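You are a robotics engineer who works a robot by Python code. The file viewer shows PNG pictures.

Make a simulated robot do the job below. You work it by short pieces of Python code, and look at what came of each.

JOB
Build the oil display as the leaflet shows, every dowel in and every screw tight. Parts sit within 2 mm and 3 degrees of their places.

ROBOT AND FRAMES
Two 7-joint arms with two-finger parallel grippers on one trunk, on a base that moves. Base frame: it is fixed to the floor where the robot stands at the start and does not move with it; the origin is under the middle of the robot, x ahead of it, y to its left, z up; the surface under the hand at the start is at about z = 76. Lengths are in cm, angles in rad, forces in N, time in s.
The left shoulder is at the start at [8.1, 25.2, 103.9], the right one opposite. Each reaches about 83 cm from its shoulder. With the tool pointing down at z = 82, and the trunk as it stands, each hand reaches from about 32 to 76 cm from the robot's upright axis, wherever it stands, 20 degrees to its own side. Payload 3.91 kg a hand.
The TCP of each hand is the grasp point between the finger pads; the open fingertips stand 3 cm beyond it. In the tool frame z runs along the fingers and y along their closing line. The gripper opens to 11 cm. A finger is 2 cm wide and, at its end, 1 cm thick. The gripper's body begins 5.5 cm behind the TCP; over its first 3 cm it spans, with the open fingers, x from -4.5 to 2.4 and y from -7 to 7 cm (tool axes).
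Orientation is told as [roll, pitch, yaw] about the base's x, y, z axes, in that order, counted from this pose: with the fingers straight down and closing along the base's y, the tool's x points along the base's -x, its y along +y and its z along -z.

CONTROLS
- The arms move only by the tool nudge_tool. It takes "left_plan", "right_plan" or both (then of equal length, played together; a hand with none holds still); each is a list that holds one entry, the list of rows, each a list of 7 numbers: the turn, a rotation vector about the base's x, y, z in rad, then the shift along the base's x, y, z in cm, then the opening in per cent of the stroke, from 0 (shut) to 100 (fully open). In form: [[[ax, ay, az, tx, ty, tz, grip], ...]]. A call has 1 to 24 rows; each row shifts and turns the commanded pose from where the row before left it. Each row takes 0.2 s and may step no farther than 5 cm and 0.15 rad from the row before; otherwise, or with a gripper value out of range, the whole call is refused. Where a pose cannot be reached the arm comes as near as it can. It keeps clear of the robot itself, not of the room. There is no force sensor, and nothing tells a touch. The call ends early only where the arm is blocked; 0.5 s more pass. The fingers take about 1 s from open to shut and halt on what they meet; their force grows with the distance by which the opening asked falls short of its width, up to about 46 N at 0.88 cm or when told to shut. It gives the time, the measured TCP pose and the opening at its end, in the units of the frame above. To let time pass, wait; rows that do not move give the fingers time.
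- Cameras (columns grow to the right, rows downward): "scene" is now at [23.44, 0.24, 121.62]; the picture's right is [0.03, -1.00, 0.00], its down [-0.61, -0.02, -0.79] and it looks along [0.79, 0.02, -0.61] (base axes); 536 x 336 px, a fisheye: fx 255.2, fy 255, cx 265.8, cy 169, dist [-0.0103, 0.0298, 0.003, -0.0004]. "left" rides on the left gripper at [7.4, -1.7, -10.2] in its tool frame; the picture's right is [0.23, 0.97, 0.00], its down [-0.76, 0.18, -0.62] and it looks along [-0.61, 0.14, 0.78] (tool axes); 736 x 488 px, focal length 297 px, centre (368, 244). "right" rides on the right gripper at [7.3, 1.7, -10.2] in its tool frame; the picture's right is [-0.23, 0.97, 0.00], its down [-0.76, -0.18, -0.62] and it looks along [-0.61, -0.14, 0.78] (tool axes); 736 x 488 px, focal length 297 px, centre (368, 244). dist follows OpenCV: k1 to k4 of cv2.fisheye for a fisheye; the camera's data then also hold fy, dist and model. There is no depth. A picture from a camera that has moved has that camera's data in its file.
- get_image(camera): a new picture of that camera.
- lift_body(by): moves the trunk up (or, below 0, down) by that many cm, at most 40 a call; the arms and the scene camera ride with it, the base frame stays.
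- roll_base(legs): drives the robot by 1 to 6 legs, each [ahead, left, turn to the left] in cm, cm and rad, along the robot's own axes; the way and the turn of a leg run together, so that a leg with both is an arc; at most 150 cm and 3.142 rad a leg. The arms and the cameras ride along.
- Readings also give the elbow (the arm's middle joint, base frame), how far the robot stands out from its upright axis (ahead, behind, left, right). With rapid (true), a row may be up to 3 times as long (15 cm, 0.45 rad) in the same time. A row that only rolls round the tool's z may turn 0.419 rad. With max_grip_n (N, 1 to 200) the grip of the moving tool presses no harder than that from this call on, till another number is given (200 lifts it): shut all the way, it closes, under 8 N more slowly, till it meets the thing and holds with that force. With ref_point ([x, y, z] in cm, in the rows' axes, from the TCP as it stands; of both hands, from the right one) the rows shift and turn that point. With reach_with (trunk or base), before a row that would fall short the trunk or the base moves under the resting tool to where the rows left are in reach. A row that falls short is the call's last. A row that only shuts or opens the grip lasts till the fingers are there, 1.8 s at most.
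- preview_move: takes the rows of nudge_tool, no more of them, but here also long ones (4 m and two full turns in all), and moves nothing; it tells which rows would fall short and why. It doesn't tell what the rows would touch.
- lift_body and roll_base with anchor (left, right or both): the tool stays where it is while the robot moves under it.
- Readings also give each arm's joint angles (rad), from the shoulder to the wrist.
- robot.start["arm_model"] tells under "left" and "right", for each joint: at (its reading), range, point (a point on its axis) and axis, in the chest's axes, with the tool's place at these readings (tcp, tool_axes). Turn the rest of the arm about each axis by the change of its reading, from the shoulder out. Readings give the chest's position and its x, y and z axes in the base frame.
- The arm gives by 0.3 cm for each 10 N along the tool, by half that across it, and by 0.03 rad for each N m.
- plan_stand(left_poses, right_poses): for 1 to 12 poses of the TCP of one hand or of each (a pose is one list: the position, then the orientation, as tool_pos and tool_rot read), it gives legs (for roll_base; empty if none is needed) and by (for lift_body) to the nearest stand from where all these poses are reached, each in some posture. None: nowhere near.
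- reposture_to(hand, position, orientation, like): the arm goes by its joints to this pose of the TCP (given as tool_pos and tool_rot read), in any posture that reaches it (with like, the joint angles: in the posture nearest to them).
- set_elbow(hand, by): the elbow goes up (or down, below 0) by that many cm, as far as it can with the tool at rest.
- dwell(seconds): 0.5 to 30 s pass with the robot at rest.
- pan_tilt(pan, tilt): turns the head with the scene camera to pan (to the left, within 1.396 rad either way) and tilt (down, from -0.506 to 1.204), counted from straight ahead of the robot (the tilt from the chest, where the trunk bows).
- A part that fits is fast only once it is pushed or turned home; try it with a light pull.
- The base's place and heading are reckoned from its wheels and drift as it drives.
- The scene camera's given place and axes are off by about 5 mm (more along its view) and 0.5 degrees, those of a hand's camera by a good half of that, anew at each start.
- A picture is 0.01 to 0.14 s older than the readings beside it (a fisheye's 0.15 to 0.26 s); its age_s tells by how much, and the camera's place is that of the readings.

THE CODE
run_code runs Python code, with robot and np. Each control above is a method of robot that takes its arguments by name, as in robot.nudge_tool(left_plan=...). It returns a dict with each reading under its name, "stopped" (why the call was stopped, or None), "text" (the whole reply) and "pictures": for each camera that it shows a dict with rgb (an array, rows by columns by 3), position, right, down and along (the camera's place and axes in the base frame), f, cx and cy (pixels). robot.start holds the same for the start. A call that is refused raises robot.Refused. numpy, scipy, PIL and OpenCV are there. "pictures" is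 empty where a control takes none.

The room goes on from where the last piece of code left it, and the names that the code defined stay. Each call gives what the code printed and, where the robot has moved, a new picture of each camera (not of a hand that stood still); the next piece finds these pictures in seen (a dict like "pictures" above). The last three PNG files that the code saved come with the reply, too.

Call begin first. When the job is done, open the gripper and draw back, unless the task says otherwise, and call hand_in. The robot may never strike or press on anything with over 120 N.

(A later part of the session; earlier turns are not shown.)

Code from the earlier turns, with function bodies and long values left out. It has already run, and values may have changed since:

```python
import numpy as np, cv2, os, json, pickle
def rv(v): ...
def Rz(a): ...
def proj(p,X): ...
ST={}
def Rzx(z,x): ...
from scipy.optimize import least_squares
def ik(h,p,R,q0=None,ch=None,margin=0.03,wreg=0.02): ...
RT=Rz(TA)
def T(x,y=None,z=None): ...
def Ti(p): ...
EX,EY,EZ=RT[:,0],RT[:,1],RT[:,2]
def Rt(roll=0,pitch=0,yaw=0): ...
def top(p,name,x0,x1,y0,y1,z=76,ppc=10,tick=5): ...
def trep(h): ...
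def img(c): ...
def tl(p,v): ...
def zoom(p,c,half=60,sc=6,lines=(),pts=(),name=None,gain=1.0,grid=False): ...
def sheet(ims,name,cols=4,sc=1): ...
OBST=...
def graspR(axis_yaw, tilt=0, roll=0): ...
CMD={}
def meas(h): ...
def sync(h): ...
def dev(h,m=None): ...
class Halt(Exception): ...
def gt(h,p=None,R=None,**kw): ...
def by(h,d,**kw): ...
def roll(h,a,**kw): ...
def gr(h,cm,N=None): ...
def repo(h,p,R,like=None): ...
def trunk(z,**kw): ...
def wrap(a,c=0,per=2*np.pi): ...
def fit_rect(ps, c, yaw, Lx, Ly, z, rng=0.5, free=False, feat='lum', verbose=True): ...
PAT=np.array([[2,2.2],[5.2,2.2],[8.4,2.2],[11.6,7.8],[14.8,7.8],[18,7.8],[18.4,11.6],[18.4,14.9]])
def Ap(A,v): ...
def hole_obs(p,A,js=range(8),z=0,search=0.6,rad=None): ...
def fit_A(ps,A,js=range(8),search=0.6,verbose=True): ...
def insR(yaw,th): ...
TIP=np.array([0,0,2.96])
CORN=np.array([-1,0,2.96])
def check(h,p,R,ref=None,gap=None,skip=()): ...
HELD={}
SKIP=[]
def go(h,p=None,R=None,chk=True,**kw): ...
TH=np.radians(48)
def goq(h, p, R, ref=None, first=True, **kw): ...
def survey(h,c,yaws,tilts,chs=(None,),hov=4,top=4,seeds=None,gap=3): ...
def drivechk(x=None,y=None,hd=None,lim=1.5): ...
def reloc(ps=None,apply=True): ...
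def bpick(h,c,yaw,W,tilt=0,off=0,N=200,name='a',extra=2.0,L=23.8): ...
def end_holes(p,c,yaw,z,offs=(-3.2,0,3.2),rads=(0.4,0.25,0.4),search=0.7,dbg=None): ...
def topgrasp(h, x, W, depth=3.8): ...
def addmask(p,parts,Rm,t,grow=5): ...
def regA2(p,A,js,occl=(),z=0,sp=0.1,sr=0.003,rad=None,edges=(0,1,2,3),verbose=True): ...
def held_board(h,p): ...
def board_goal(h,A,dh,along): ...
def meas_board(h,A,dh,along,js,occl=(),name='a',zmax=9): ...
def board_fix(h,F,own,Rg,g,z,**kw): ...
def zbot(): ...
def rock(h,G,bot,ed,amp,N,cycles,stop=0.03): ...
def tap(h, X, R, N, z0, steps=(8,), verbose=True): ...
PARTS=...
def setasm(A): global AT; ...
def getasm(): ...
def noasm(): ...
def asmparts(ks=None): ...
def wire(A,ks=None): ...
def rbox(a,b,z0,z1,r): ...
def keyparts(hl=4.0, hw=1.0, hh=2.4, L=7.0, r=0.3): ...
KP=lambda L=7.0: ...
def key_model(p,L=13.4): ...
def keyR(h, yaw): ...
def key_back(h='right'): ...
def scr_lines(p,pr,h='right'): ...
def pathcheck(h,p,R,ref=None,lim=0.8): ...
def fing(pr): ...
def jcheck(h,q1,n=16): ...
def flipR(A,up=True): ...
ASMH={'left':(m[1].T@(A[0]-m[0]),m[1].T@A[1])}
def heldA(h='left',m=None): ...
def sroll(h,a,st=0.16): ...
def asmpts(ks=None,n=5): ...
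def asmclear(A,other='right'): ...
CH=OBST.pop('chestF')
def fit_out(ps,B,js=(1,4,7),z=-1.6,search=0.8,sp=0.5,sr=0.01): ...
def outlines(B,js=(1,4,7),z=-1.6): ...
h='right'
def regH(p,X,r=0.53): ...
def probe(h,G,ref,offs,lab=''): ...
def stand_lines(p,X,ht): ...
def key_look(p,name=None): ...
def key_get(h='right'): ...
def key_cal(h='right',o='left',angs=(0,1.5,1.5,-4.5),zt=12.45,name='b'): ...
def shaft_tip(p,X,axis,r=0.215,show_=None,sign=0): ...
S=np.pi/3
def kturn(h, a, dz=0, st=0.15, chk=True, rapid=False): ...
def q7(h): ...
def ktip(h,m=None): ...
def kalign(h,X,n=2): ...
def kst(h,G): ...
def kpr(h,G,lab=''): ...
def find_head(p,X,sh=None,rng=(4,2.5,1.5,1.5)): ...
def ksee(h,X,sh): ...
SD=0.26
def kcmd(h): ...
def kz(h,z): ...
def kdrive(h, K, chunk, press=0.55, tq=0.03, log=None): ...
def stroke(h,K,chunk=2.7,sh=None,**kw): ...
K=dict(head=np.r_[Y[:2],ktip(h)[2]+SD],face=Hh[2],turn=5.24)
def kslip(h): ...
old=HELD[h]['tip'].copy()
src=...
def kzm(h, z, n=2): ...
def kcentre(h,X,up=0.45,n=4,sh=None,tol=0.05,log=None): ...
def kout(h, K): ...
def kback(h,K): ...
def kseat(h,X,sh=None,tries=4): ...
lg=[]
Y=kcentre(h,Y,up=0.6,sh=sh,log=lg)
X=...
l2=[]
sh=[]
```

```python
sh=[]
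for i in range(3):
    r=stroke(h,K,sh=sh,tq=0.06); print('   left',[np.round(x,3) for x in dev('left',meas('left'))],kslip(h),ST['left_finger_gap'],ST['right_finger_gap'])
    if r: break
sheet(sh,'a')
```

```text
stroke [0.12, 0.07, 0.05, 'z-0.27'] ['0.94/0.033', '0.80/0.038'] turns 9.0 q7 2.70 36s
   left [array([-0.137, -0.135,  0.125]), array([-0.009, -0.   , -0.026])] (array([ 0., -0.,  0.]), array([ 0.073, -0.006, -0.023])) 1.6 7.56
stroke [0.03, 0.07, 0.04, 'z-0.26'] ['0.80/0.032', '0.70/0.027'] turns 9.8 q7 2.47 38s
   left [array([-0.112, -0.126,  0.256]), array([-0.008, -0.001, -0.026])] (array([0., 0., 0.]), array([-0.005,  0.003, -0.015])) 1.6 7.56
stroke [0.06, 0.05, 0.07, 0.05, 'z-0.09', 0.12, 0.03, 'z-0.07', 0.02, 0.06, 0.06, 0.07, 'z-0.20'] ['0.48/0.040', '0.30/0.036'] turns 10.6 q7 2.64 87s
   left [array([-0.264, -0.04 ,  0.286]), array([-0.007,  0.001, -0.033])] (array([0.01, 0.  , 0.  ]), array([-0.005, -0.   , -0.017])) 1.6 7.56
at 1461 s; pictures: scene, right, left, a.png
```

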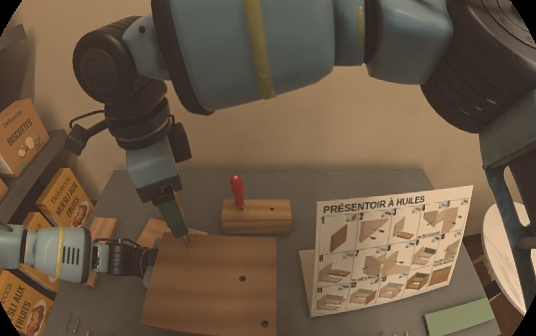

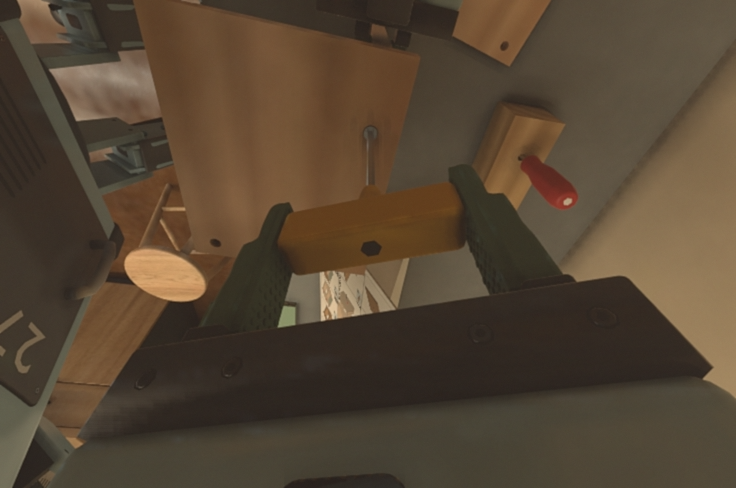

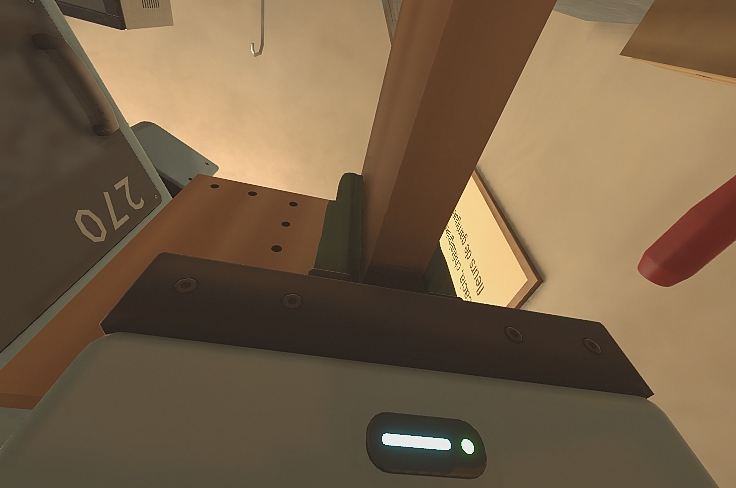

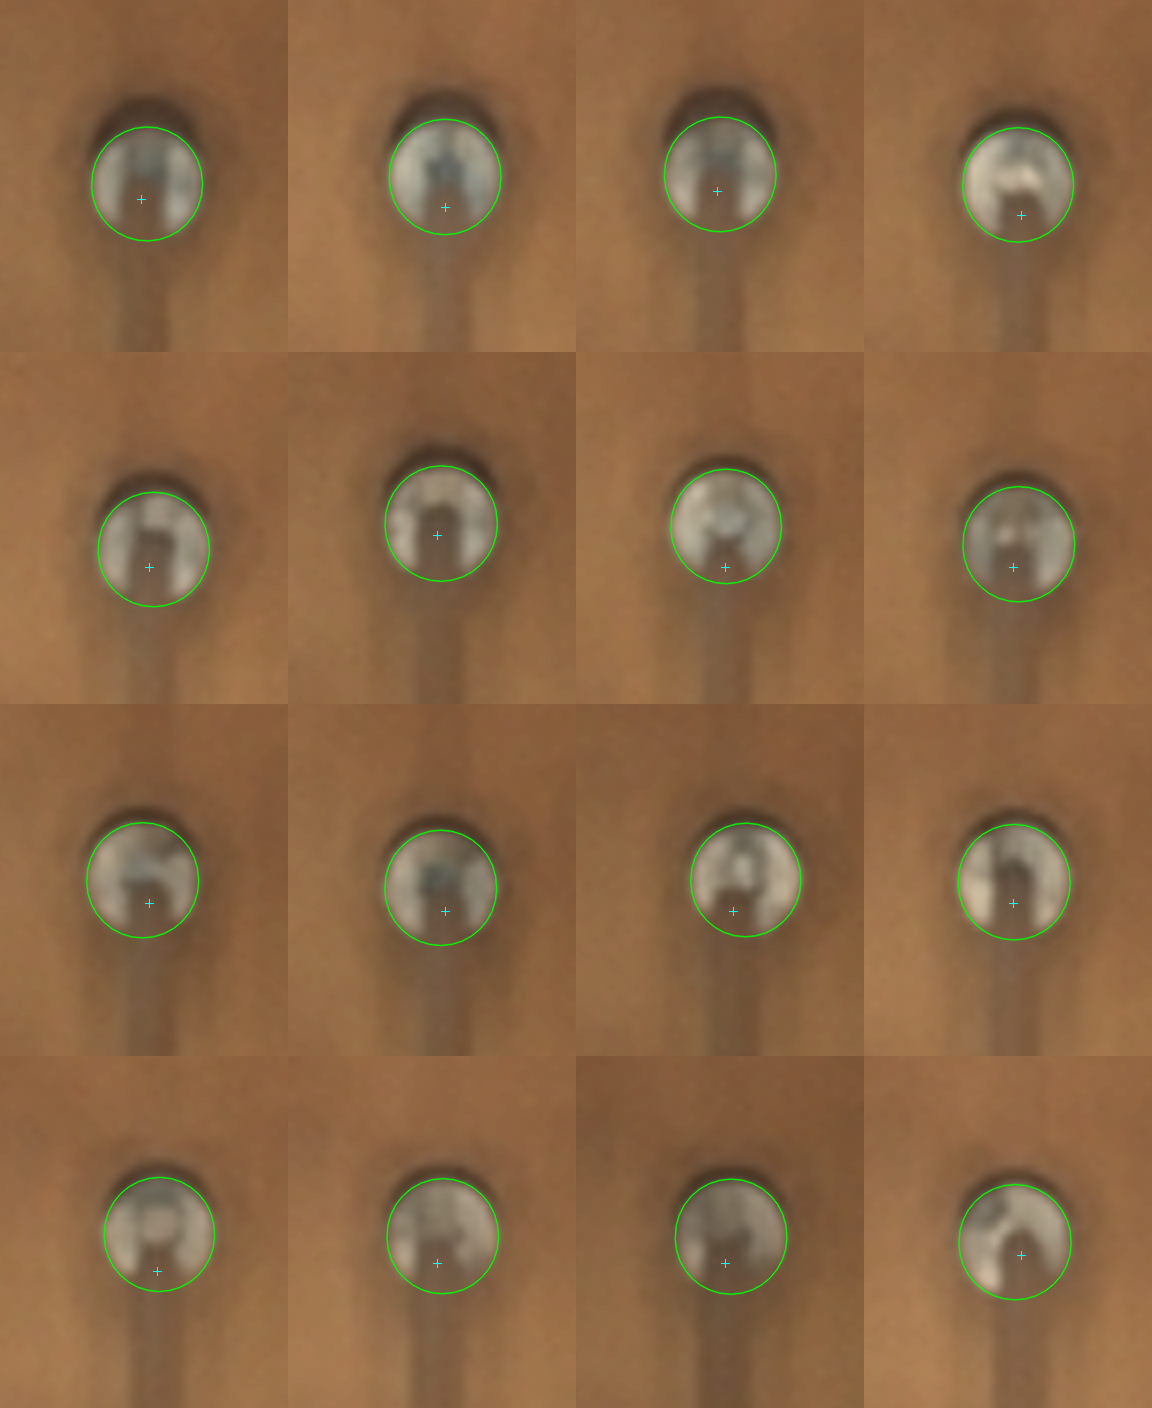

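```python
def gapsee():
    p=img('left'); B=heldA('left',(p['tp'],p['tR'])); O=hole_obs(p,B,[3,4,5,6,7],search=0.7)
    f=least_squares(lambda x:np.r_[np.concatenate([proj(p,Ap(B,np.array([*PAT[j],0])+x))-uv for _,j,uv in O]),x[0]/0.01,x[1]/0.2],np.zeros(3)); return f.x.round(2),len(O)
def kfine(h,K,chunk=0.52,press=0.6,tq=0.06,see=None):
    kz(h,K['head'][2]-SD-press)
    while q7(h)+chunk<2.85:
        dz=-0.3*chunk/2/np.pi; kturn(h,chunk,dz); K['turn']+=chunk; m=meas(h); X=ktip(h,m); e=dev(h,m)[1][2]
        zp=K['head'][2]+dz; K['head']=np.r_[K['head'][:2],zp+0.4*(X[2]+SD-zp)]
        print('  q7 %.2f head %.2f tq %.3f left %.3f gap %.2f'%(q7(h),X[2]+SD-K['face'],e,dev('left',meas('left'))[1][2],ST[h+'_finger_gap']),see() if see else '')
        if e>tq: return True
    return False
print(gapsee())
kback(h,K); Y,lg=kseat(h,K['head']); K['head']=np.r_[Y[:2],K['head'][2]]; print(lg); r=kfine(h,K,see=gapsee)
```

```text
(array([-0.  ,  0.07,  0.06]), 5)
[0.12, 0.09, 0.11, 0.02, 'z-0.25']
  q7 -2.03 head 0.32 tq 0.039 left -0.029 gap 7.56 (array([-0.  ,  0.06,  0.07]), 5)
  q7 -1.52 head 0.33 tq 0.038 left -0.030 gap 7.56 (array([-0.  ,  0.07,  0.07]), 5)
  q7 -1.00 head 0.30 tq 0.037 left -0.033 gap 7.56 (array([-0.  ,  0.06,  0.07]), 5)
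  q7 -0.49 head 0.29 tq 0.041 left -0.031 gap 7.56 (array([-0.  ,  0.07,  0.06]), 5)
  q7 0.02 head 0.21 tq 0.042 left -0.032 gap 7.56 (array([-0.  ,  0.07,  0.06]), 5)
  q7 0.53 head 0.26 tq 0.043 left -0.035 gap 7.56 (array([-0.  ,  0.07,  0.07]), 5)
  q7 1.00 head 0.22 tq 0.047 left -0.039 gap 7.56 (array([-0.  ,  0.08,  0.09]), 5)
  q7 1.50 head 0.22 tq 0.042 left -0.038 gap 7.56 (array([-0.  ,  0.08,  0.12]), 5)
  q7 2.03 head 0.18 tq 0.048 left -0.038 gap 7.56 (array([-0.  ,  0.08,  0.14]), 5)
  q7 2.54 head 0.16 tq 0.047 left -0.038 gap 7.56 (array([-0.  ,  0.07,  0.17]), 5)
at 1482 s; pictures: scene, right, left
```

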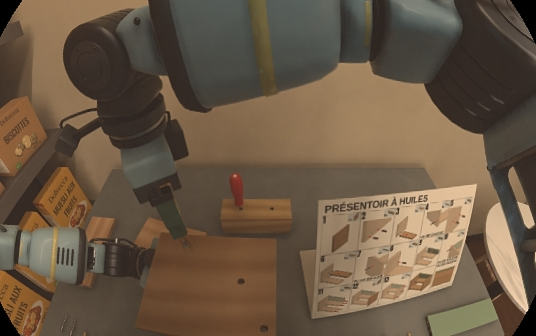

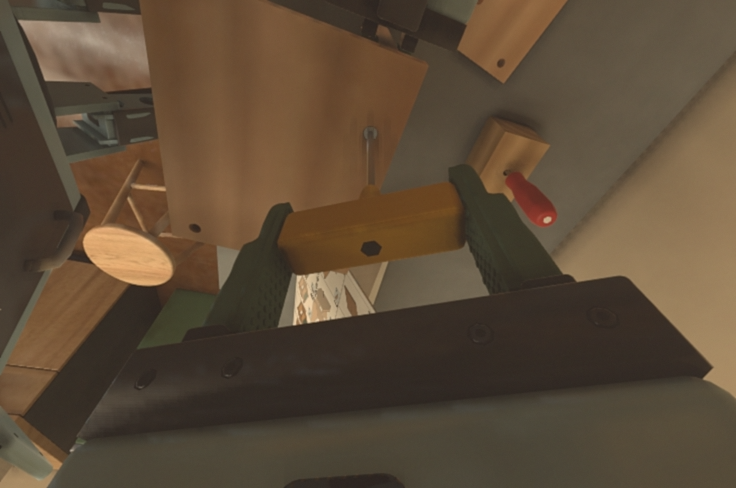

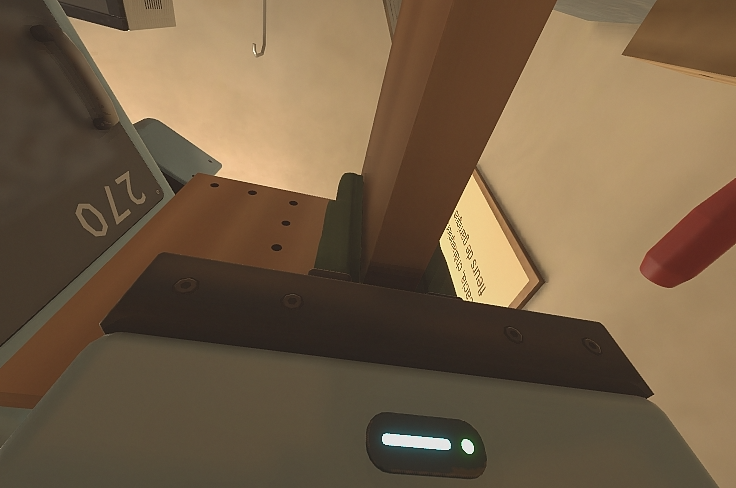

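```python
kback(h,K); Y,lg=kseat(h,K['head']); K['head']=np.r_[Y[:2],K['head'][2]]; print(lg); r=kfine(h,K,chunk=0.4,tq=0.062,see=gapsee)
```

```text
[0.03, 0.04, 'z-0.35']
  q7 -2.28 head 0.10 tq 0.044 left -0.036 gap 7.56 (array([-0.  ,  0.07,  0.19]), 5)
  q7 -1.88 head 0.04 tq 0.043 left -0.038 gap 7.56 (array([-0.  ,  0.07,  0.21]), 5)
  q7 -1.49 head 0.05 tq 0.045 left -0.039 gap 7.56 (array([-0.  ,  0.08,  0.22]), 5)
  q7 -1.09 head 0.10 tq 0.044 left -0.040 gap 7.56 (array([-0.  ,  0.08,  0.24]), 5)
  q7 -0.70 head -0.01 tq 0.047 left -0.041 gap 7.56 (array([-0.  ,  0.08,  0.26]), 5)
  q7 -0.30 head -0.09 tq 0.047 left -0.040 gap 7.56 (array([-0.  ,  0.07,  0.28]), 5)
  q7 0.08 head -0.01 tq 0.049 left -0.040 gap 7.56 (array([-0.  ,  0.08,  0.3 ]), 5)
  q7 0.47 head 0.03 tq 0.049 left -0.040 gap 7.56 (array([-0.  ,  0.08,  0.32]), 5)
  q7 0.85 head -0.01 tq 0.045 left -0.040 gap 7.56 (array([-0.  ,  0.08,  0.34]), 5)
  q7 1.22 head -0.06 tq 0.050 left -0.041 gap 7.56 (array([-0.  ,  0.08,  0.35]), 5)
  q7 1.63 head -0.10 tq 0.047 left -0.040 gap 7.56 (array([-0.  ,  0.08,  0.37]), 5)
  q7 2.02 head -0.03 tq 0.048 left -0.040 gap 7.56 (array([-0.  ,  0.08,  0.39]), 5)
  q7 2.42 head -0.10 tq 0.046 left -0.041 gap 7.56 (array([-0.  ,  0.08,  0.41]), 5)
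  q7 2.81 head -0.12 tq 0.053 left -0.041 gap 7.56 (array([-0.  ,  0.08,  0.42]), 5)
at 1503 s; pictures: scene, right, left
```

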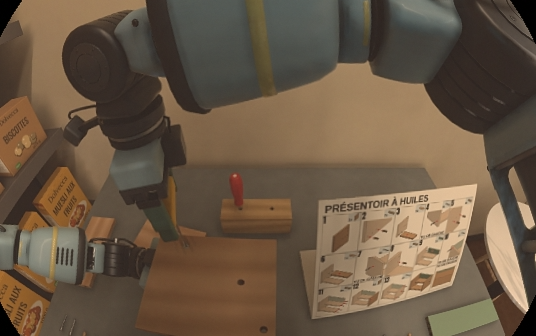

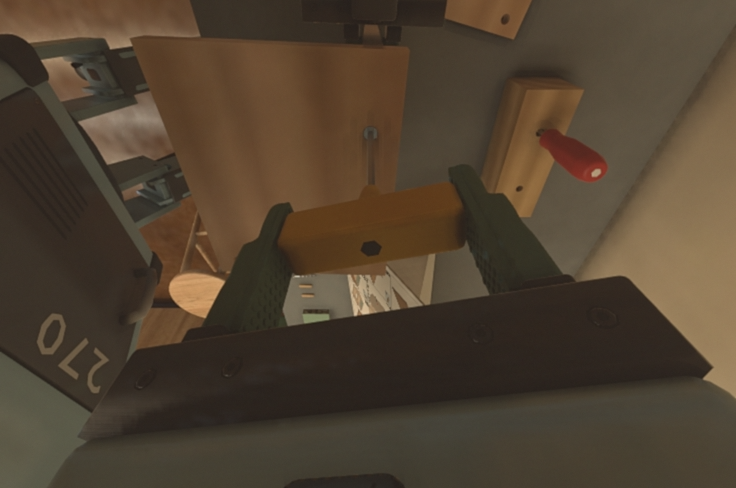

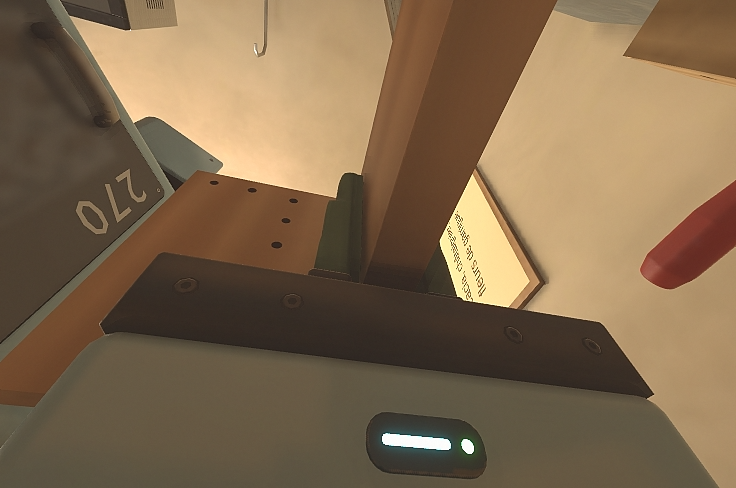

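```python
kback(h,K); Y,lg=kseat(h,K['head']); K['head']=np.r_[Y[:2],K['head'][2]]; print(lg); r=kfine(h,K,chunk=0.2,press=0.8,tq=0.066,see=gapsee); print(kslip(h))
```

```text
[0.06, 0.04, 'z-0.28']
  q7 -2.21 head -0.19 tq 0.061 left -0.048 gap 7.56 (array([-0.  ,  0.08,  0.45]), 5)
  q7 -2.03 head -0.08 tq 0.082 left -0.065 gap 7.56 (array([-0.  ,  0.1 ,  0.44]), 5)
(array([0.01, 0.  , 0.  ]), array([-0.006,  0.013, -0.003]))
at 1512 s; pictures: scene, right, left
```

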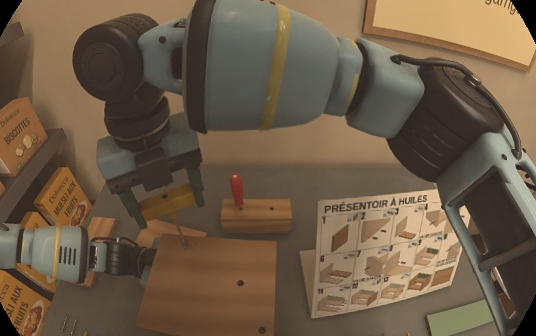

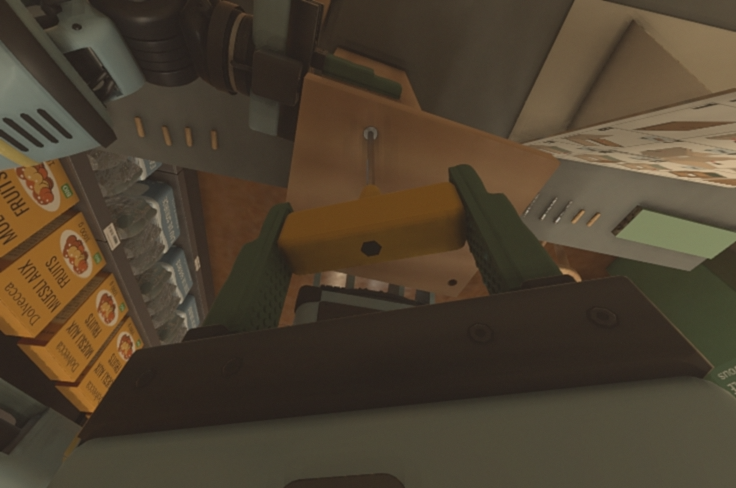

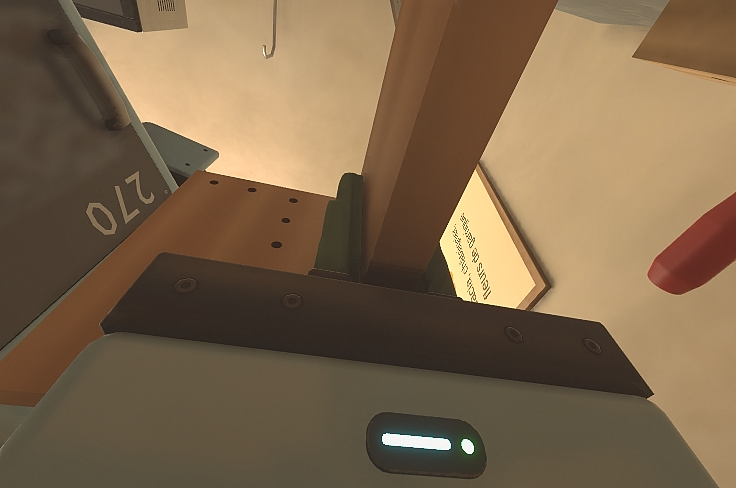

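```python
kturn(h,0.08); m=meas(h); print(dev(h,m),dev('left',meas('left')),ST['left_finger_gap'],ST[h+'_finger_gap'],gapsee(),kslip(h))
kturn(h,-0.1); print(dev(h,meas(h)),dev('left',meas('left')))
kout(h,K); by(h,[0,0,2.5],free=False); print(dev(h,meas(h))); sync(h); print(gapsee(),dev('left',meas('left')))
p=img(h); zoom(p,K['head'],(25,30),9,gain=1.5,name='a')
```

```text
(array([-0.144, -0.141,  0.837]), array([0.   , 0.006, 0.083])) (array([-0.227, -0.088,  0.256]), array([-0.007,  0.001, -0.071])) 1.61 7.56 (array([-0.  ,  0.12,  0.44]), 5) (array([ 0.01, -0.  ,  0.  ]), array([-0.007,  0.018, -0.001]))
(array([-0.215, -0.121,  0.783]), array([-0.   ,  0.002,  0.034])) (array([-0.177, -0.143,  0.315]), array([-0.007,  0.004, -0.037]))
(array([ 0.001, -0.128, -0.006]), array([ 0.001, -0.001,  0.007]))
(array([-0.  ,  0.05,  0.45]), 5) (array([-0.096, -0.17 ,  0.244]), array([-0.003,  0.004, -0.003]))
at 1516 s; pictures: scene, right, left, a.png
```

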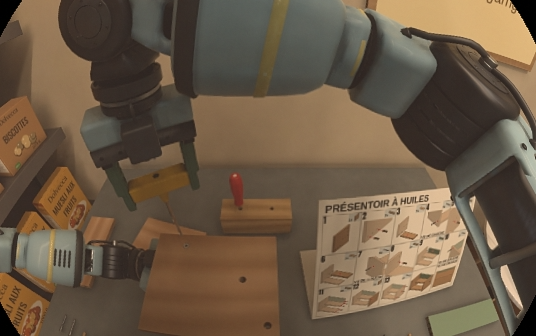

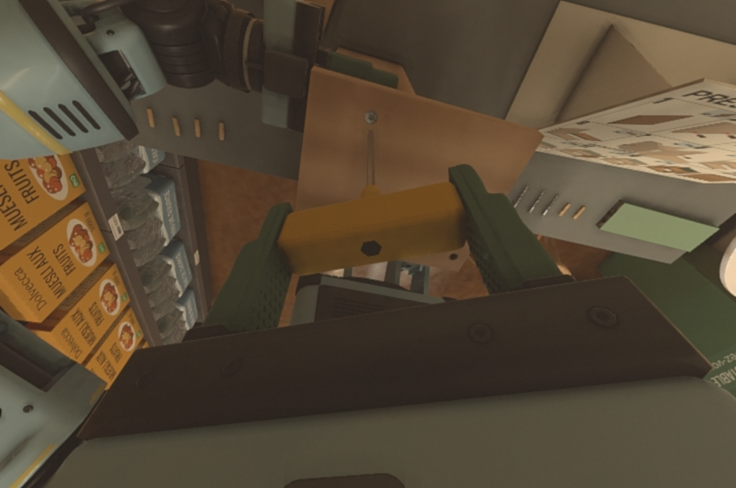

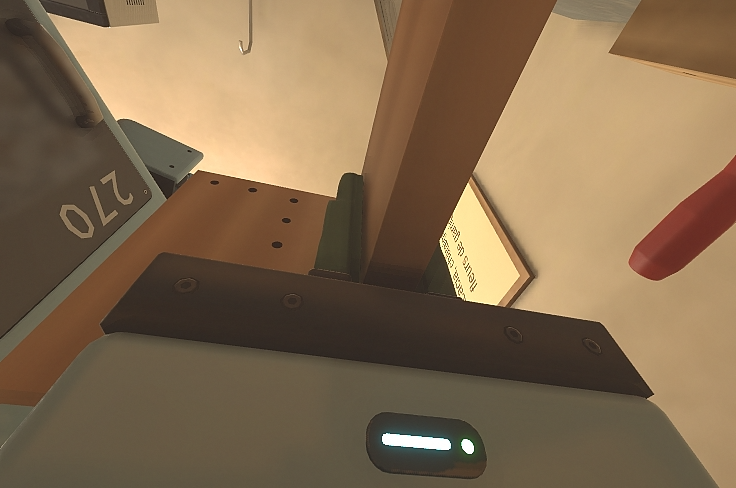

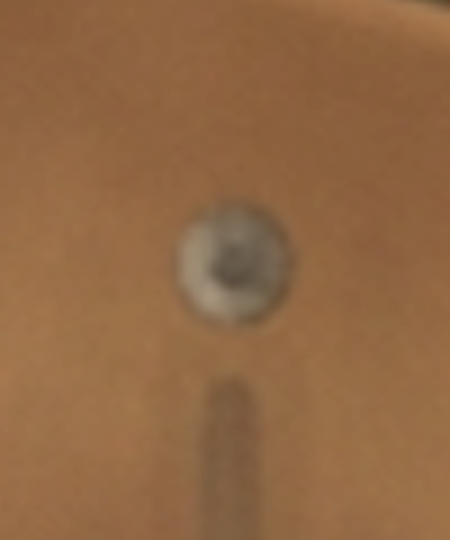

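```python
src='''
def key_home(h='right'):
    by(h,[0,0,2]); cur=np.arctan2(*(-(RT.T@CMD[h][1][:,0]))[1::-1]); a=wrap(cur-1.57,-0.3-q7(h))
    if abs(a)>0.1: kturn(h,a,st=0.3)
    SKIP[:]=[]; z=max(Ti(kcmd(h))[2],100); gt(h,[44,1,z],keyR(h,1.57),ref=HELD[h]['tip']); key_back(h)
'''
open('h28.py','a').write(src); exec(src)
key_home(); trep(h); key_look(img(h),'a')
```

```text
hole [47.111  0.061 83.05 ] 0.53 0.45
  cmd -1.00 at -0.99  0 N [0.02 0.02];  cmd -3.00 at -3.03  0 N [0.08 0.01];  cmd -5.00 at -4.95  1 N [ 0.06 -0.03];  cmd -6.00 at -5.87  4 N [-0.03  0.11];  cmd -6.40 at -6.32  2 N [ 0.13 -0.01];
right T [ 47.144  -0.025 101.1  ] [-0.013 -0.018  1.569] gap 9.83 q [2.08, 0.002, -1.864, 0.867, 1.876, -1.422, -0.763] elb [ 23.803 -20.401 122.97 ] t 1529.5
hole [47.08 -0.06 83.05] 0.48 0.23 top [47.14  0.06 89.66] 0.39 0.7 axis [0. 0. 1.] fit [-0.025 -0.134  0.126  0.062 -0.001 -0.004 -0.001] [275]
at 1529 s; pictures: scene, right, left, a.png
```

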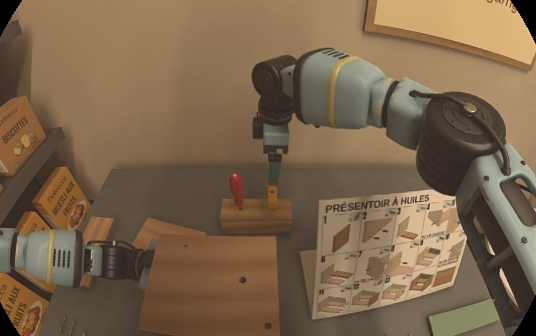

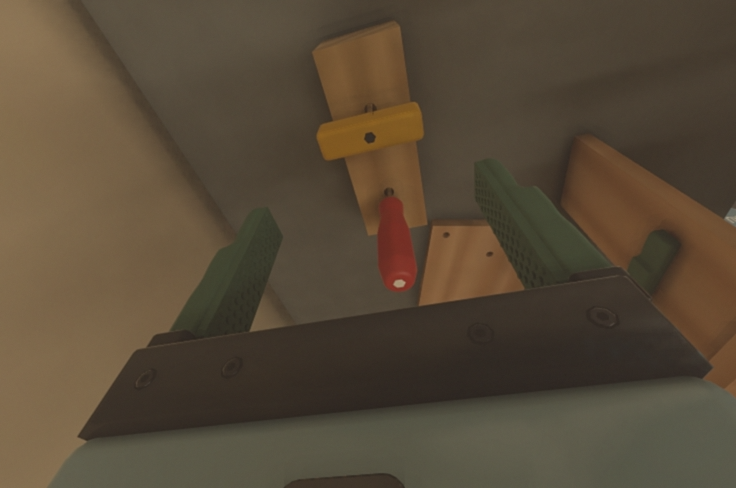

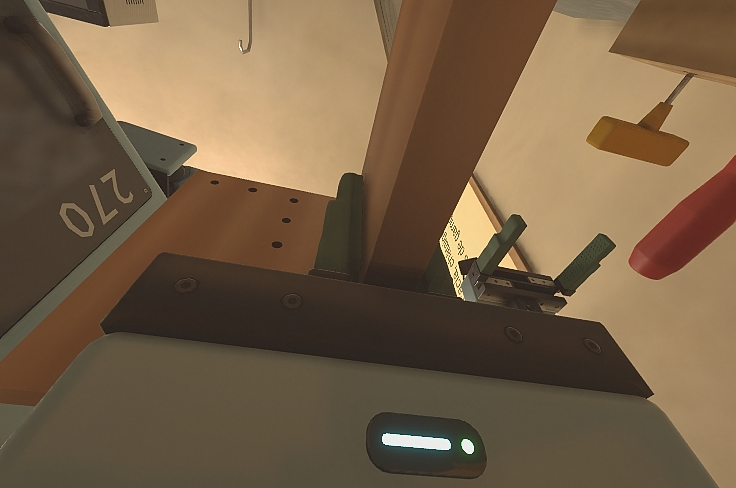

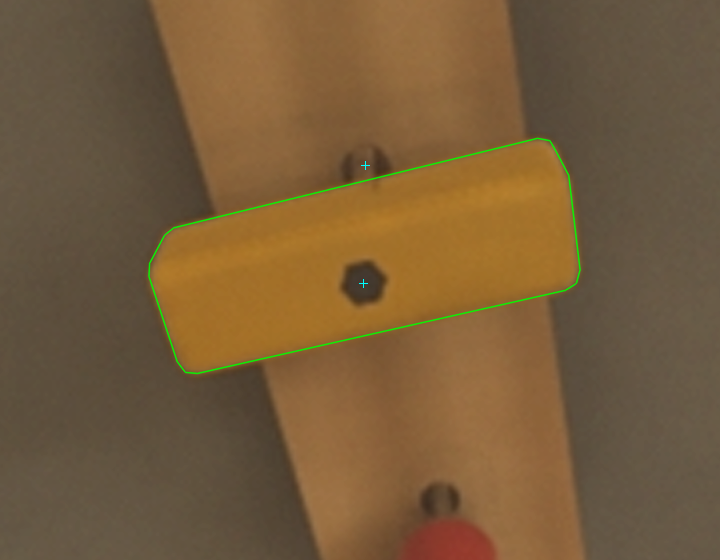

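```python
src='''
def park_right():
    p=Ti(CMD['right'][0])
    if p[2]<110: gt('right',[min(p[0],44),p[1],112])
    goq('right',T(24,-17,117),Rt(0,-0.2,0))
def refit_held(js=(3,4,5,6,7)):
    p=img('left'); m=(p['tp'],p['tR']); B=heldA('left',m); O=hole_obs(p,B,js,search=0.7)
    f=least_squares(lambda x:np.r_[np.concatenate([proj(p,Ap(B,np.array([*PAT[j],0])+x))-uv for _,j,uv in O]),x[0]/0.05,x[1]/0.2],np.zeros(3))
    t,Rl=ASMH['left']; ASMH['left']=(t+Rl@f.x,Rl); print('held shift',f.x.round(2),len(O))
def set_down(h,G,ref,Rg,zs=(0.4,0.2,0,-0.15,-0.3,-0.45,-0.6,-0.8),keep=0.0):
    t,Rl=ASMH[h]; m=meas(h); go(h,G+[0,0,3],Rg@Rl.T@m[1].T@CMD[h][1],ref=ref,step=2); go(h,G+[0,0,0.8],ref=ref,step=1)
    m=meas(h); go(h,G+[0,0,0.7],Rg@Rl.T@m[1].T@CMD[h][1],ref=ref,chk=False); zz=lambda:(lambda m:(m[0]+m[1]@ref-G)[2])(meas(h)); off=zz()-0.7; log=[]
    for z in zs:
        go(h,G+[0,0,z],ref=ref,free=False,chk=False); a=zz(); log.append((z,round(float(a),2)))
        if a-z-off>0.25: break
    go(h,G+[0,0,a-off-keep],ref=ref,free=False,chk=False); print('down',log,dev(h))
def flip(h,a,P=(26,16.5,101)):
    up=CMD[h][1][2,0]>0; gt(h,P,Rzx(-EY,EZ if up else -EZ),step=2); p0,R0_=CMD[h]
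    c=min(asmclear(heldA(h,(p0,R0_@Rz(b))))[0] for b in np.linspace(0,a,13)); c2=min(CH(Ti(Ap(heldA(h,(p0,R0_@Rz(b))),asmpts()))).min() for b in np.linspace(0,a,13)); print('flip',c,round(c2,1),q7(h))
    if c[0]<2 or c2<2: raise Halt()
    sroll(h,a)
'''
open('h29.py','w').write(src); exec(src)
park_right(); refit_held(); noasm(); h='left'
by(h,[0,0,1.5],step=1,free=False); print(dev(h)); sync(h); by(h,[0,0,3],step=1.5); flip(h,np.pi); trep(h)
t,Rl=ASMH[h]; gt(h,[14,17,93],step=2.5)
set_down(h,T(6.3,21.5,77.6),t,RT@Rz(-np.pi/2)); A=heldA(); print(Ti(A[0]),RT.T@A[1])
```

```text
held shift [-0.    0.05  0.46] 5
(array([-0.037, -0.234,  0.097]), array([ 0.002,  0.003, -0.004]))
flip (3.0, 'key') 3.5 0.737
left T [ 26.041  16.695 100.86 ] [1.008 1.564 2.577] gap 1.6 q [1.328, 1.152, -1.438, 1.988, -0.077, 0.724, -1.988] elb [  5.828  56.859 110.27 ] t 1542.2
down [(0.4, 0.38), (0.2, 0.4), (0, 0.38)] (array([-0.111,  0.124, -0.036]), array([ 0.003, -0.002, -0.001]))
[ 6.169 21.543 77.936] [[-0.001  1.    -0.   ]
 [-1.    -0.001 -0.001]
 [-0.001  0.     1.   ]]
at 1549 s; pictures: scene, right, left
```

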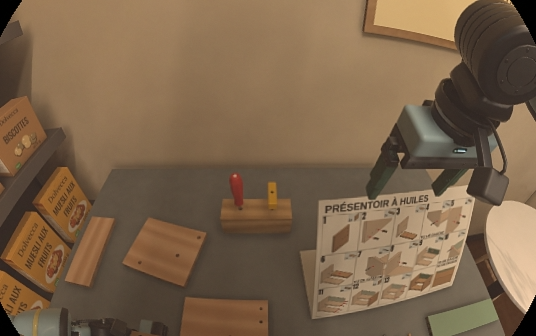

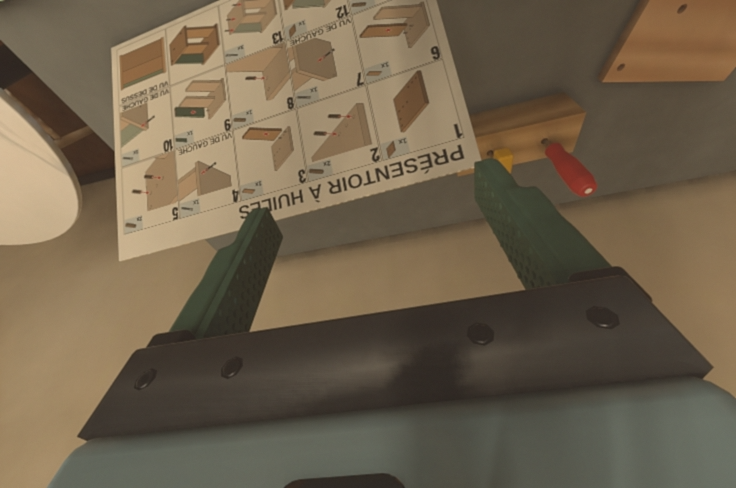

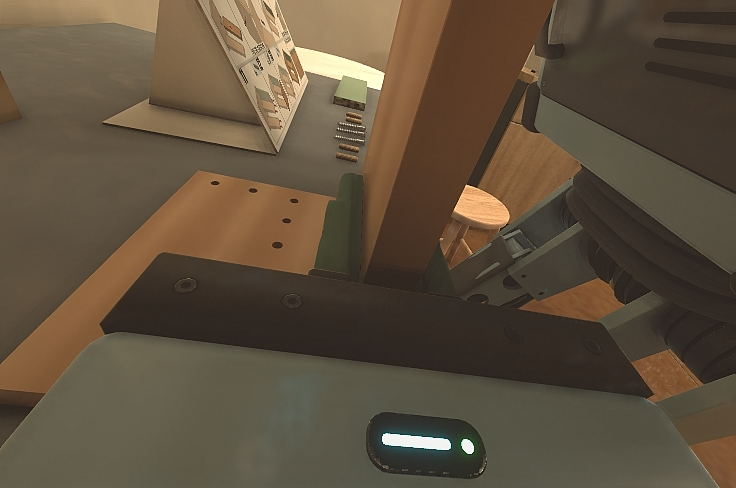

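```python
src='''
def let_go():
    h='left'; A=heldA(); Rl=RT.T@A[1]; A=(A[0]*[1,1,0]+[0,0,77.6],RT@Rz(np.arctan2(Rl[1,0],Rl[0,0]))); gr(h,2.0); gr(h,3.6); setasm(A); SKIP[:]=list(PARTS); sync(h)
    by(h,-(A[1][:,0]@RT)*10+[0,0,1],step=2.5); SKIP[:]=[]
    gt(h,[18,27,100]); gt(h,[24,24,113]); R=Rt(0,-0.35,0); P=T(28,28,113)
    q,e=ik(h,P,R,[2.0,0.9,-1.15,2.2,1.6,-1.7,1.3]); c=jcheck(h,q); print(c)
    if c[0]<2: raise Halt()
    repo(h,P,R,like=q); trep(h)
'''
open('h29.py','a').write(src); exec(src)
let_go(); h='left'
gt(h,[30,42,105],Rt(0,-0.2,0)); p=img(h); top(p,'a',15,55,15,66,z=77.6,ppc=14)
x,Ln=fit_rect([p],[34,55],0,23.8,9.6,77.6,rng=1.5)
survey(h,x[:2],[x[2]],[0.5],chs=[None,(-20,5,0,112.6),(-15,8,0,112.6),(-15,8,0,119)],gap=11)
```

```text
(8.7, 'store', 'upper', np.float64(0.0))
left T [ 28.163  28.092 112.99 ] [ 0.001 -0.352  0.004] gap 3.58 q [1.897, 1.051, -1.124, 2.283, 1.501, -1.784, 1.204] elb [ 10.822  55.023 120.15 ] t 1559.5
rect [34.098 55.068  0.001 23.8    9.6  ] edges [(0, 24), (2, 21), (3, 24)] med 0.04
   ((6.3, 'table', 'cam'), None, np.float64(0.0), 0.5, array([ 1.43,  1.39, -1.75,  1.63,  1.08, -0.47,  0.59]))
   ((6.2, 'store', 'upper'), (-20, 5, 0, 112.6), np.float64(0.0), 0.5, array([ 1.61,  1.35, -1.51,  1.68,  1.18, -0.74,  0.5 ]))
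   ((3.5, 'store', 'upper'), (-15, 8, 0, 119), np.float64(0.0), 0.5, array([ 1.51,  1.3 , -1.77,  1.72,  0.92, -0.59,  0.8 ]))
   ((2.6, 'store', 'upper'), (-15, 8, 0, 112.6), np.float64(0.0), 0.5, array([ 1.7 ,  1.46, -1.67,  1.91,  1.01, -0.74,  0.72]))
at 1561 s; pictures: scene, left, a.png
```

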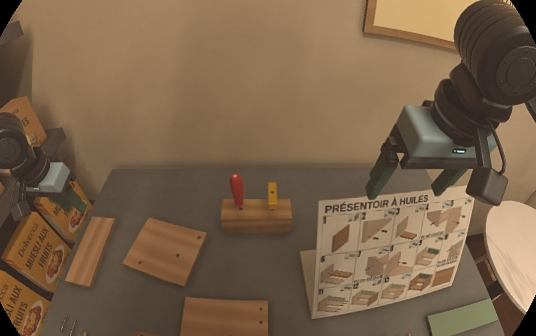

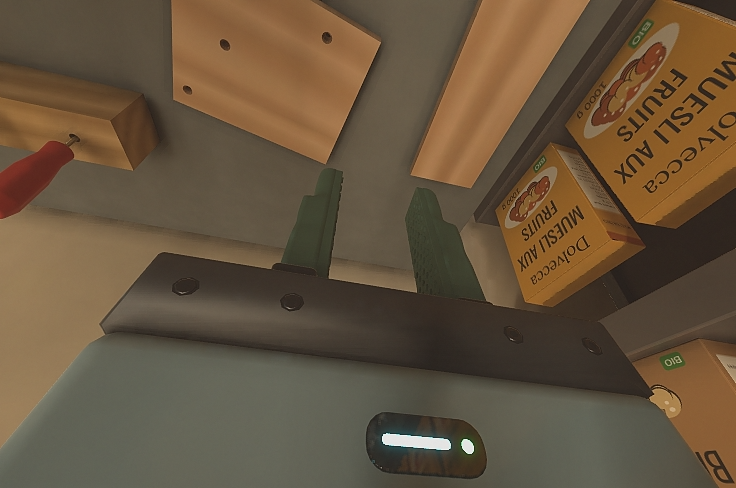

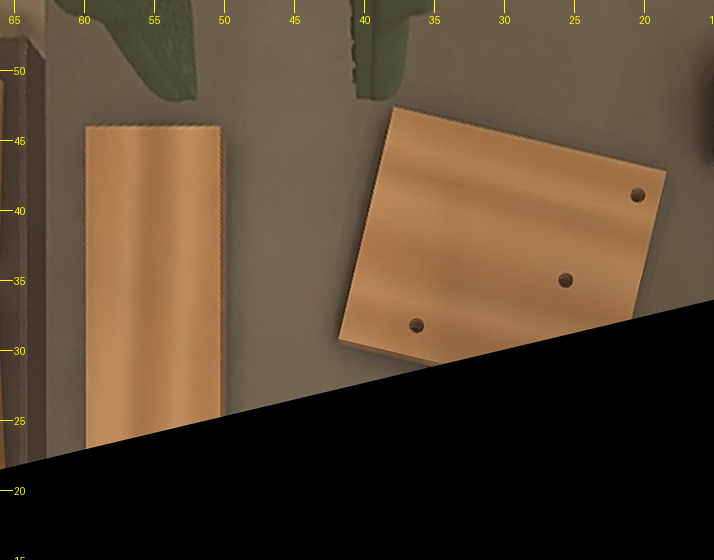

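```python
bpick(h,x[:2],x[2],9.6,tilt=0.5); trep(h)
gt(h,[36,48,95]); gt(h,[36,42,106]); trep(h); print(HELD[h]['loc'])
```

```text
creep [33.6 55.1 80. ] [(7.8, 'Bflat', 'finger'), (8.5, 'store', 'elbow')] q [ 1.2   1.45 -1.38  1.7   1.14 -0.59  0.49]
rect [34.052 54.994 -0.002 23.8    9.6  ] edges [(0, 21), (2, 18), (3, 24)] med 0.06
gap 9.58 9.58
left T [32.983 55.013 82.35 ] [-0.    -0.492 -0.002] gap 9.58 q [1.176, 1.431, -1.365, 1.684, 1.133, -0.593, 0.492] elb [ -2.237  60.113 114.51 ] t 1572.4
left T [ 35.984  42.063 105.96 ] [-0.    -0.494 -0.002] gap 9.58 q [1.6, 1.344, -1.098, 2.051, 1.257, -1.363, 0.716] elb [  2.04   59.517 117.22 ] t 1575.0
[0.303 0.    2.607]
at 1575 s; pictures: scene, left, a.png
```

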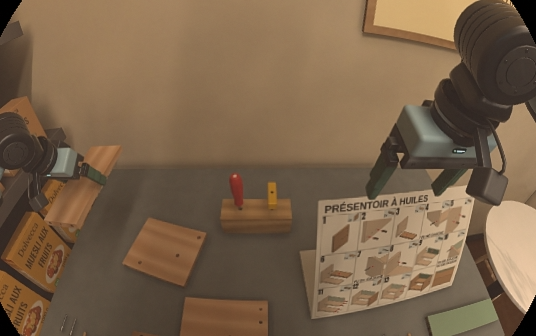

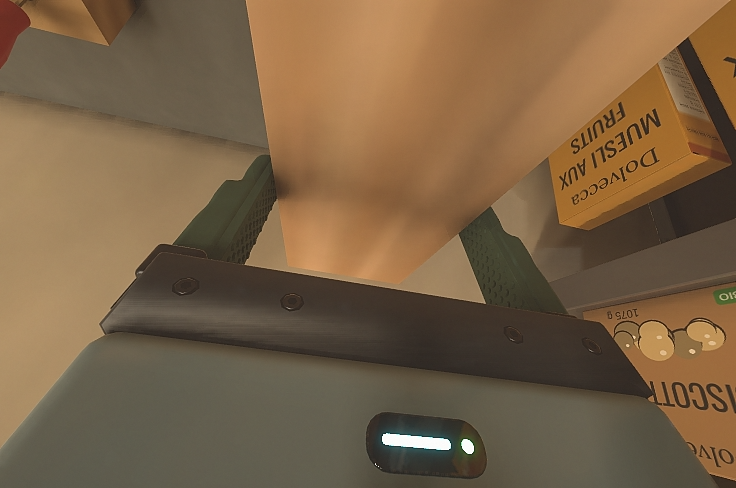

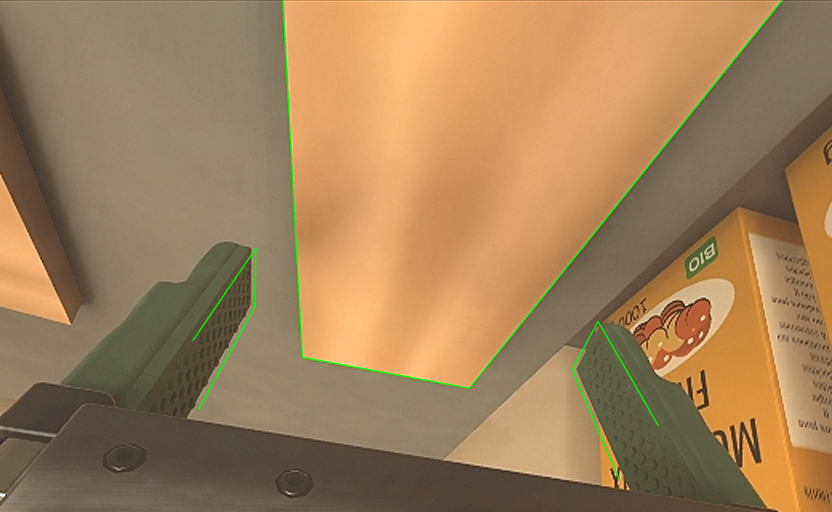

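```python
by('left',[0,-2,6]); drivechk(-43,4.5); trunk(112.6); reloc(); h='right'; gr(h,3.4)
gt(h,[10,-4,100],Rt(0,-0.2,0.9)); p=img(h); A=fit_A([p],getasm(),js=[3,4,5,6,7]); setasm(A)
zoom(p,[368,200],(368,200),1.5,wire(A),name='a',gain=1.3); trep(h); trep('left')
for j in (3,5):
    Hj=Ap(A,[*PAT[j],0]); print(j,Ti(Hj))
    for yaw in (1.0,1.3,1.57,1.9):
        R=insR(yaw,TH); tp_=CORN+np.array([np.sin(TH),0,-np.cos(TH)])*0.36+np.array([np.cos(TH),0,np.sin(TH)])*2.38
        print('  ins',yaw,check(h,Hj-[0,0,1.0],R,tp_,gap=2.5,skip=['A']))
    for yaw,tilt in ((1.57,0),(1.57,0.3),(1.57,0.45),(2.0,0.3),(3.14,0)):
        print('  press',yaw,tilt,check(h,Hj+[0,0,1.8],graspR(yaw,tilt),TIP,gap=0,skip=['A']))
```

```text
base (array([-42.797,   4.665]), np.float64(-0.014417213145285268)) took 2.4
chest [-38.006   4.6   112.1  ]
reloc [0.149 0.201 0.005] 391 med 0.22
A [ 6.363 21.802 77.6  ] yaw -1.5794 shift [ 0.194  0.259 -0.008] n [3, 4, 5, 6, 7] rms 0.06
right T [10.129 -3.877 99.87 ] [-0.002 -0.197  0.905] gap 3.43 q [2.086, 0.473, -1.377, 1.684, 1.548, -1.58, 0.284] elb [ -6.155 -33.657 112.4  ] t 1583.1
left T [  6.717  42.017 104.6  ] [-0.001 -0.494 -0.004] gap 9.58 q [1.456, 1.173, -0.496, 2.107, 1.257, -1.754, 0.709] elb [-21.759  59.621 105.43 ] t 1583.1
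3 [14.063 10.136 77.6  ]
  ins 1.0 (np.float64(3.213321151160534e-05), (0.9, 's1', 'body'), array([ 1.6 ,  0.36, -1.45,  1.59,  0.96, -0.81,  0.26]))
  ins 1.3 (np.float64(3.457191998136727e-05), (2.6, 's1', 'finger'), array([ 1.62,  0.34, -1.4 ,  1.43,  1.38, -0.81, -0.35]))
  ins 1.57 (np.float64(0.00014080693060627777), (3.1, 's1', 'finger'), array([ 1.58,  0.26, -1.28,  1.23,  1.6 , -1.01, -0.85]))
  ins 1.9 (np.float64(0.0008174462880625979), (2.0, 'leaflet', 'cam'), array([ 1.69,  0.12, -1.36,  0.88,  1.89, -1.22, -1.35]))
  press 1.57 0 (np.float64(7.311682194217113e-05), (-2.7, 's1', 'body'), array([ 1.89, -0.12, -1.59,  0.91,  1.43, -1.46, -0.55]))
  press 1.57 0.3 (np.float64(4.730389515640937e-05), (-0.3, 's1', 'body'), array([ 1.81,  0.08, -1.49,  1.13,  1.47, -1.26, -0.58]))
  press 1.57 0.45 (np.float64(4.5391793165367186e-05), (1.3, 's1', 'body'), array([ 1.75,  0.16, -1.42,  1.19,  1.5 , -1.17, -0.64]))
  press 2.0 0.3 (np.float64(8.721912891123819e-05), (1.9, 's1', 'body'), array([ 1.81, -0.01, -1.44,  0.92,  1.55, -1.38, -1.13]))
  press 3.14 0 (np.float64(0.00017959215237345525), (-1.1, 's1', 'wrist'), array([ 1.9 , -0.12, -1.63,  0.91,  1.46, -1.44, -2.12]))
5 [14.008  3.736 77.6  ]
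  ins 1.0 (np.float64(3.1456504348262276e-05), (4.6, 'table', 'cam'), array([ 1.59,  0.53, -1.43,  1.68,  1.04, -0.78,  0.16]))
  ins 1.3 (np.float64(3.8522930896580294e-05), (3.8, 'leaflet', 'body'), array([ 1.59,  0.5 , -1.36,  1.52,  1.45, -0.83, -0.46]))
  ins 1.57 (np.float64(0.00011873863275891413), (2.6, 'leaflet', 'body'), array([ 1.59,  0.42, -1.29,  1.32,  1.69, -1.02, -0.92]))
  ins 1.9 (np.float64(0.00018082804263226755), (1.5, 'leaflet', 'cam'), array([ 1.65,  0.27, -1.29,  1.01,  1.86, -1.28, -1.37]))
  press 1.57 0 (np.float64(4.45829623189477e-05), (3.0, 's1', 'body'), array([ 1.89,  0.09, -1.6 ,  1.14,  1.42, -1.46, -0.53]))
  press 1.57 0.3 (np.float64(3.761885774041871e-05), (6.1, 's1', 'body'), array([ 1.8 ,  0.26, -1.47,  1.28,  1.48, -1.27, -0.61]))
  press 1.57 0.45 (np.float64(4.002281223789676e-05), (5.8, 'leaflet', 'body'), array([ 1.73,  0.33, -1.4 ,  1.32,  1.52, -1.18, -0.68]))
  press 2.0 0.3 (np.float64(6.480380015479328e-05), (4.9, 'leaflet', 'cam'), array([ 1.8 ,  0.18, -1.44,  1.11,  1.56, -1.39, -1.14]))
  press 3.14 0 (np.float64(0.00011960643952132932), (1.1, 's1', 'body'), array([ 1.91,  0.09, -1.63,  1.14,  1.46, -1.44, -2.09]))
at 1583 s; pictures: scene, right, left, a.png
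```

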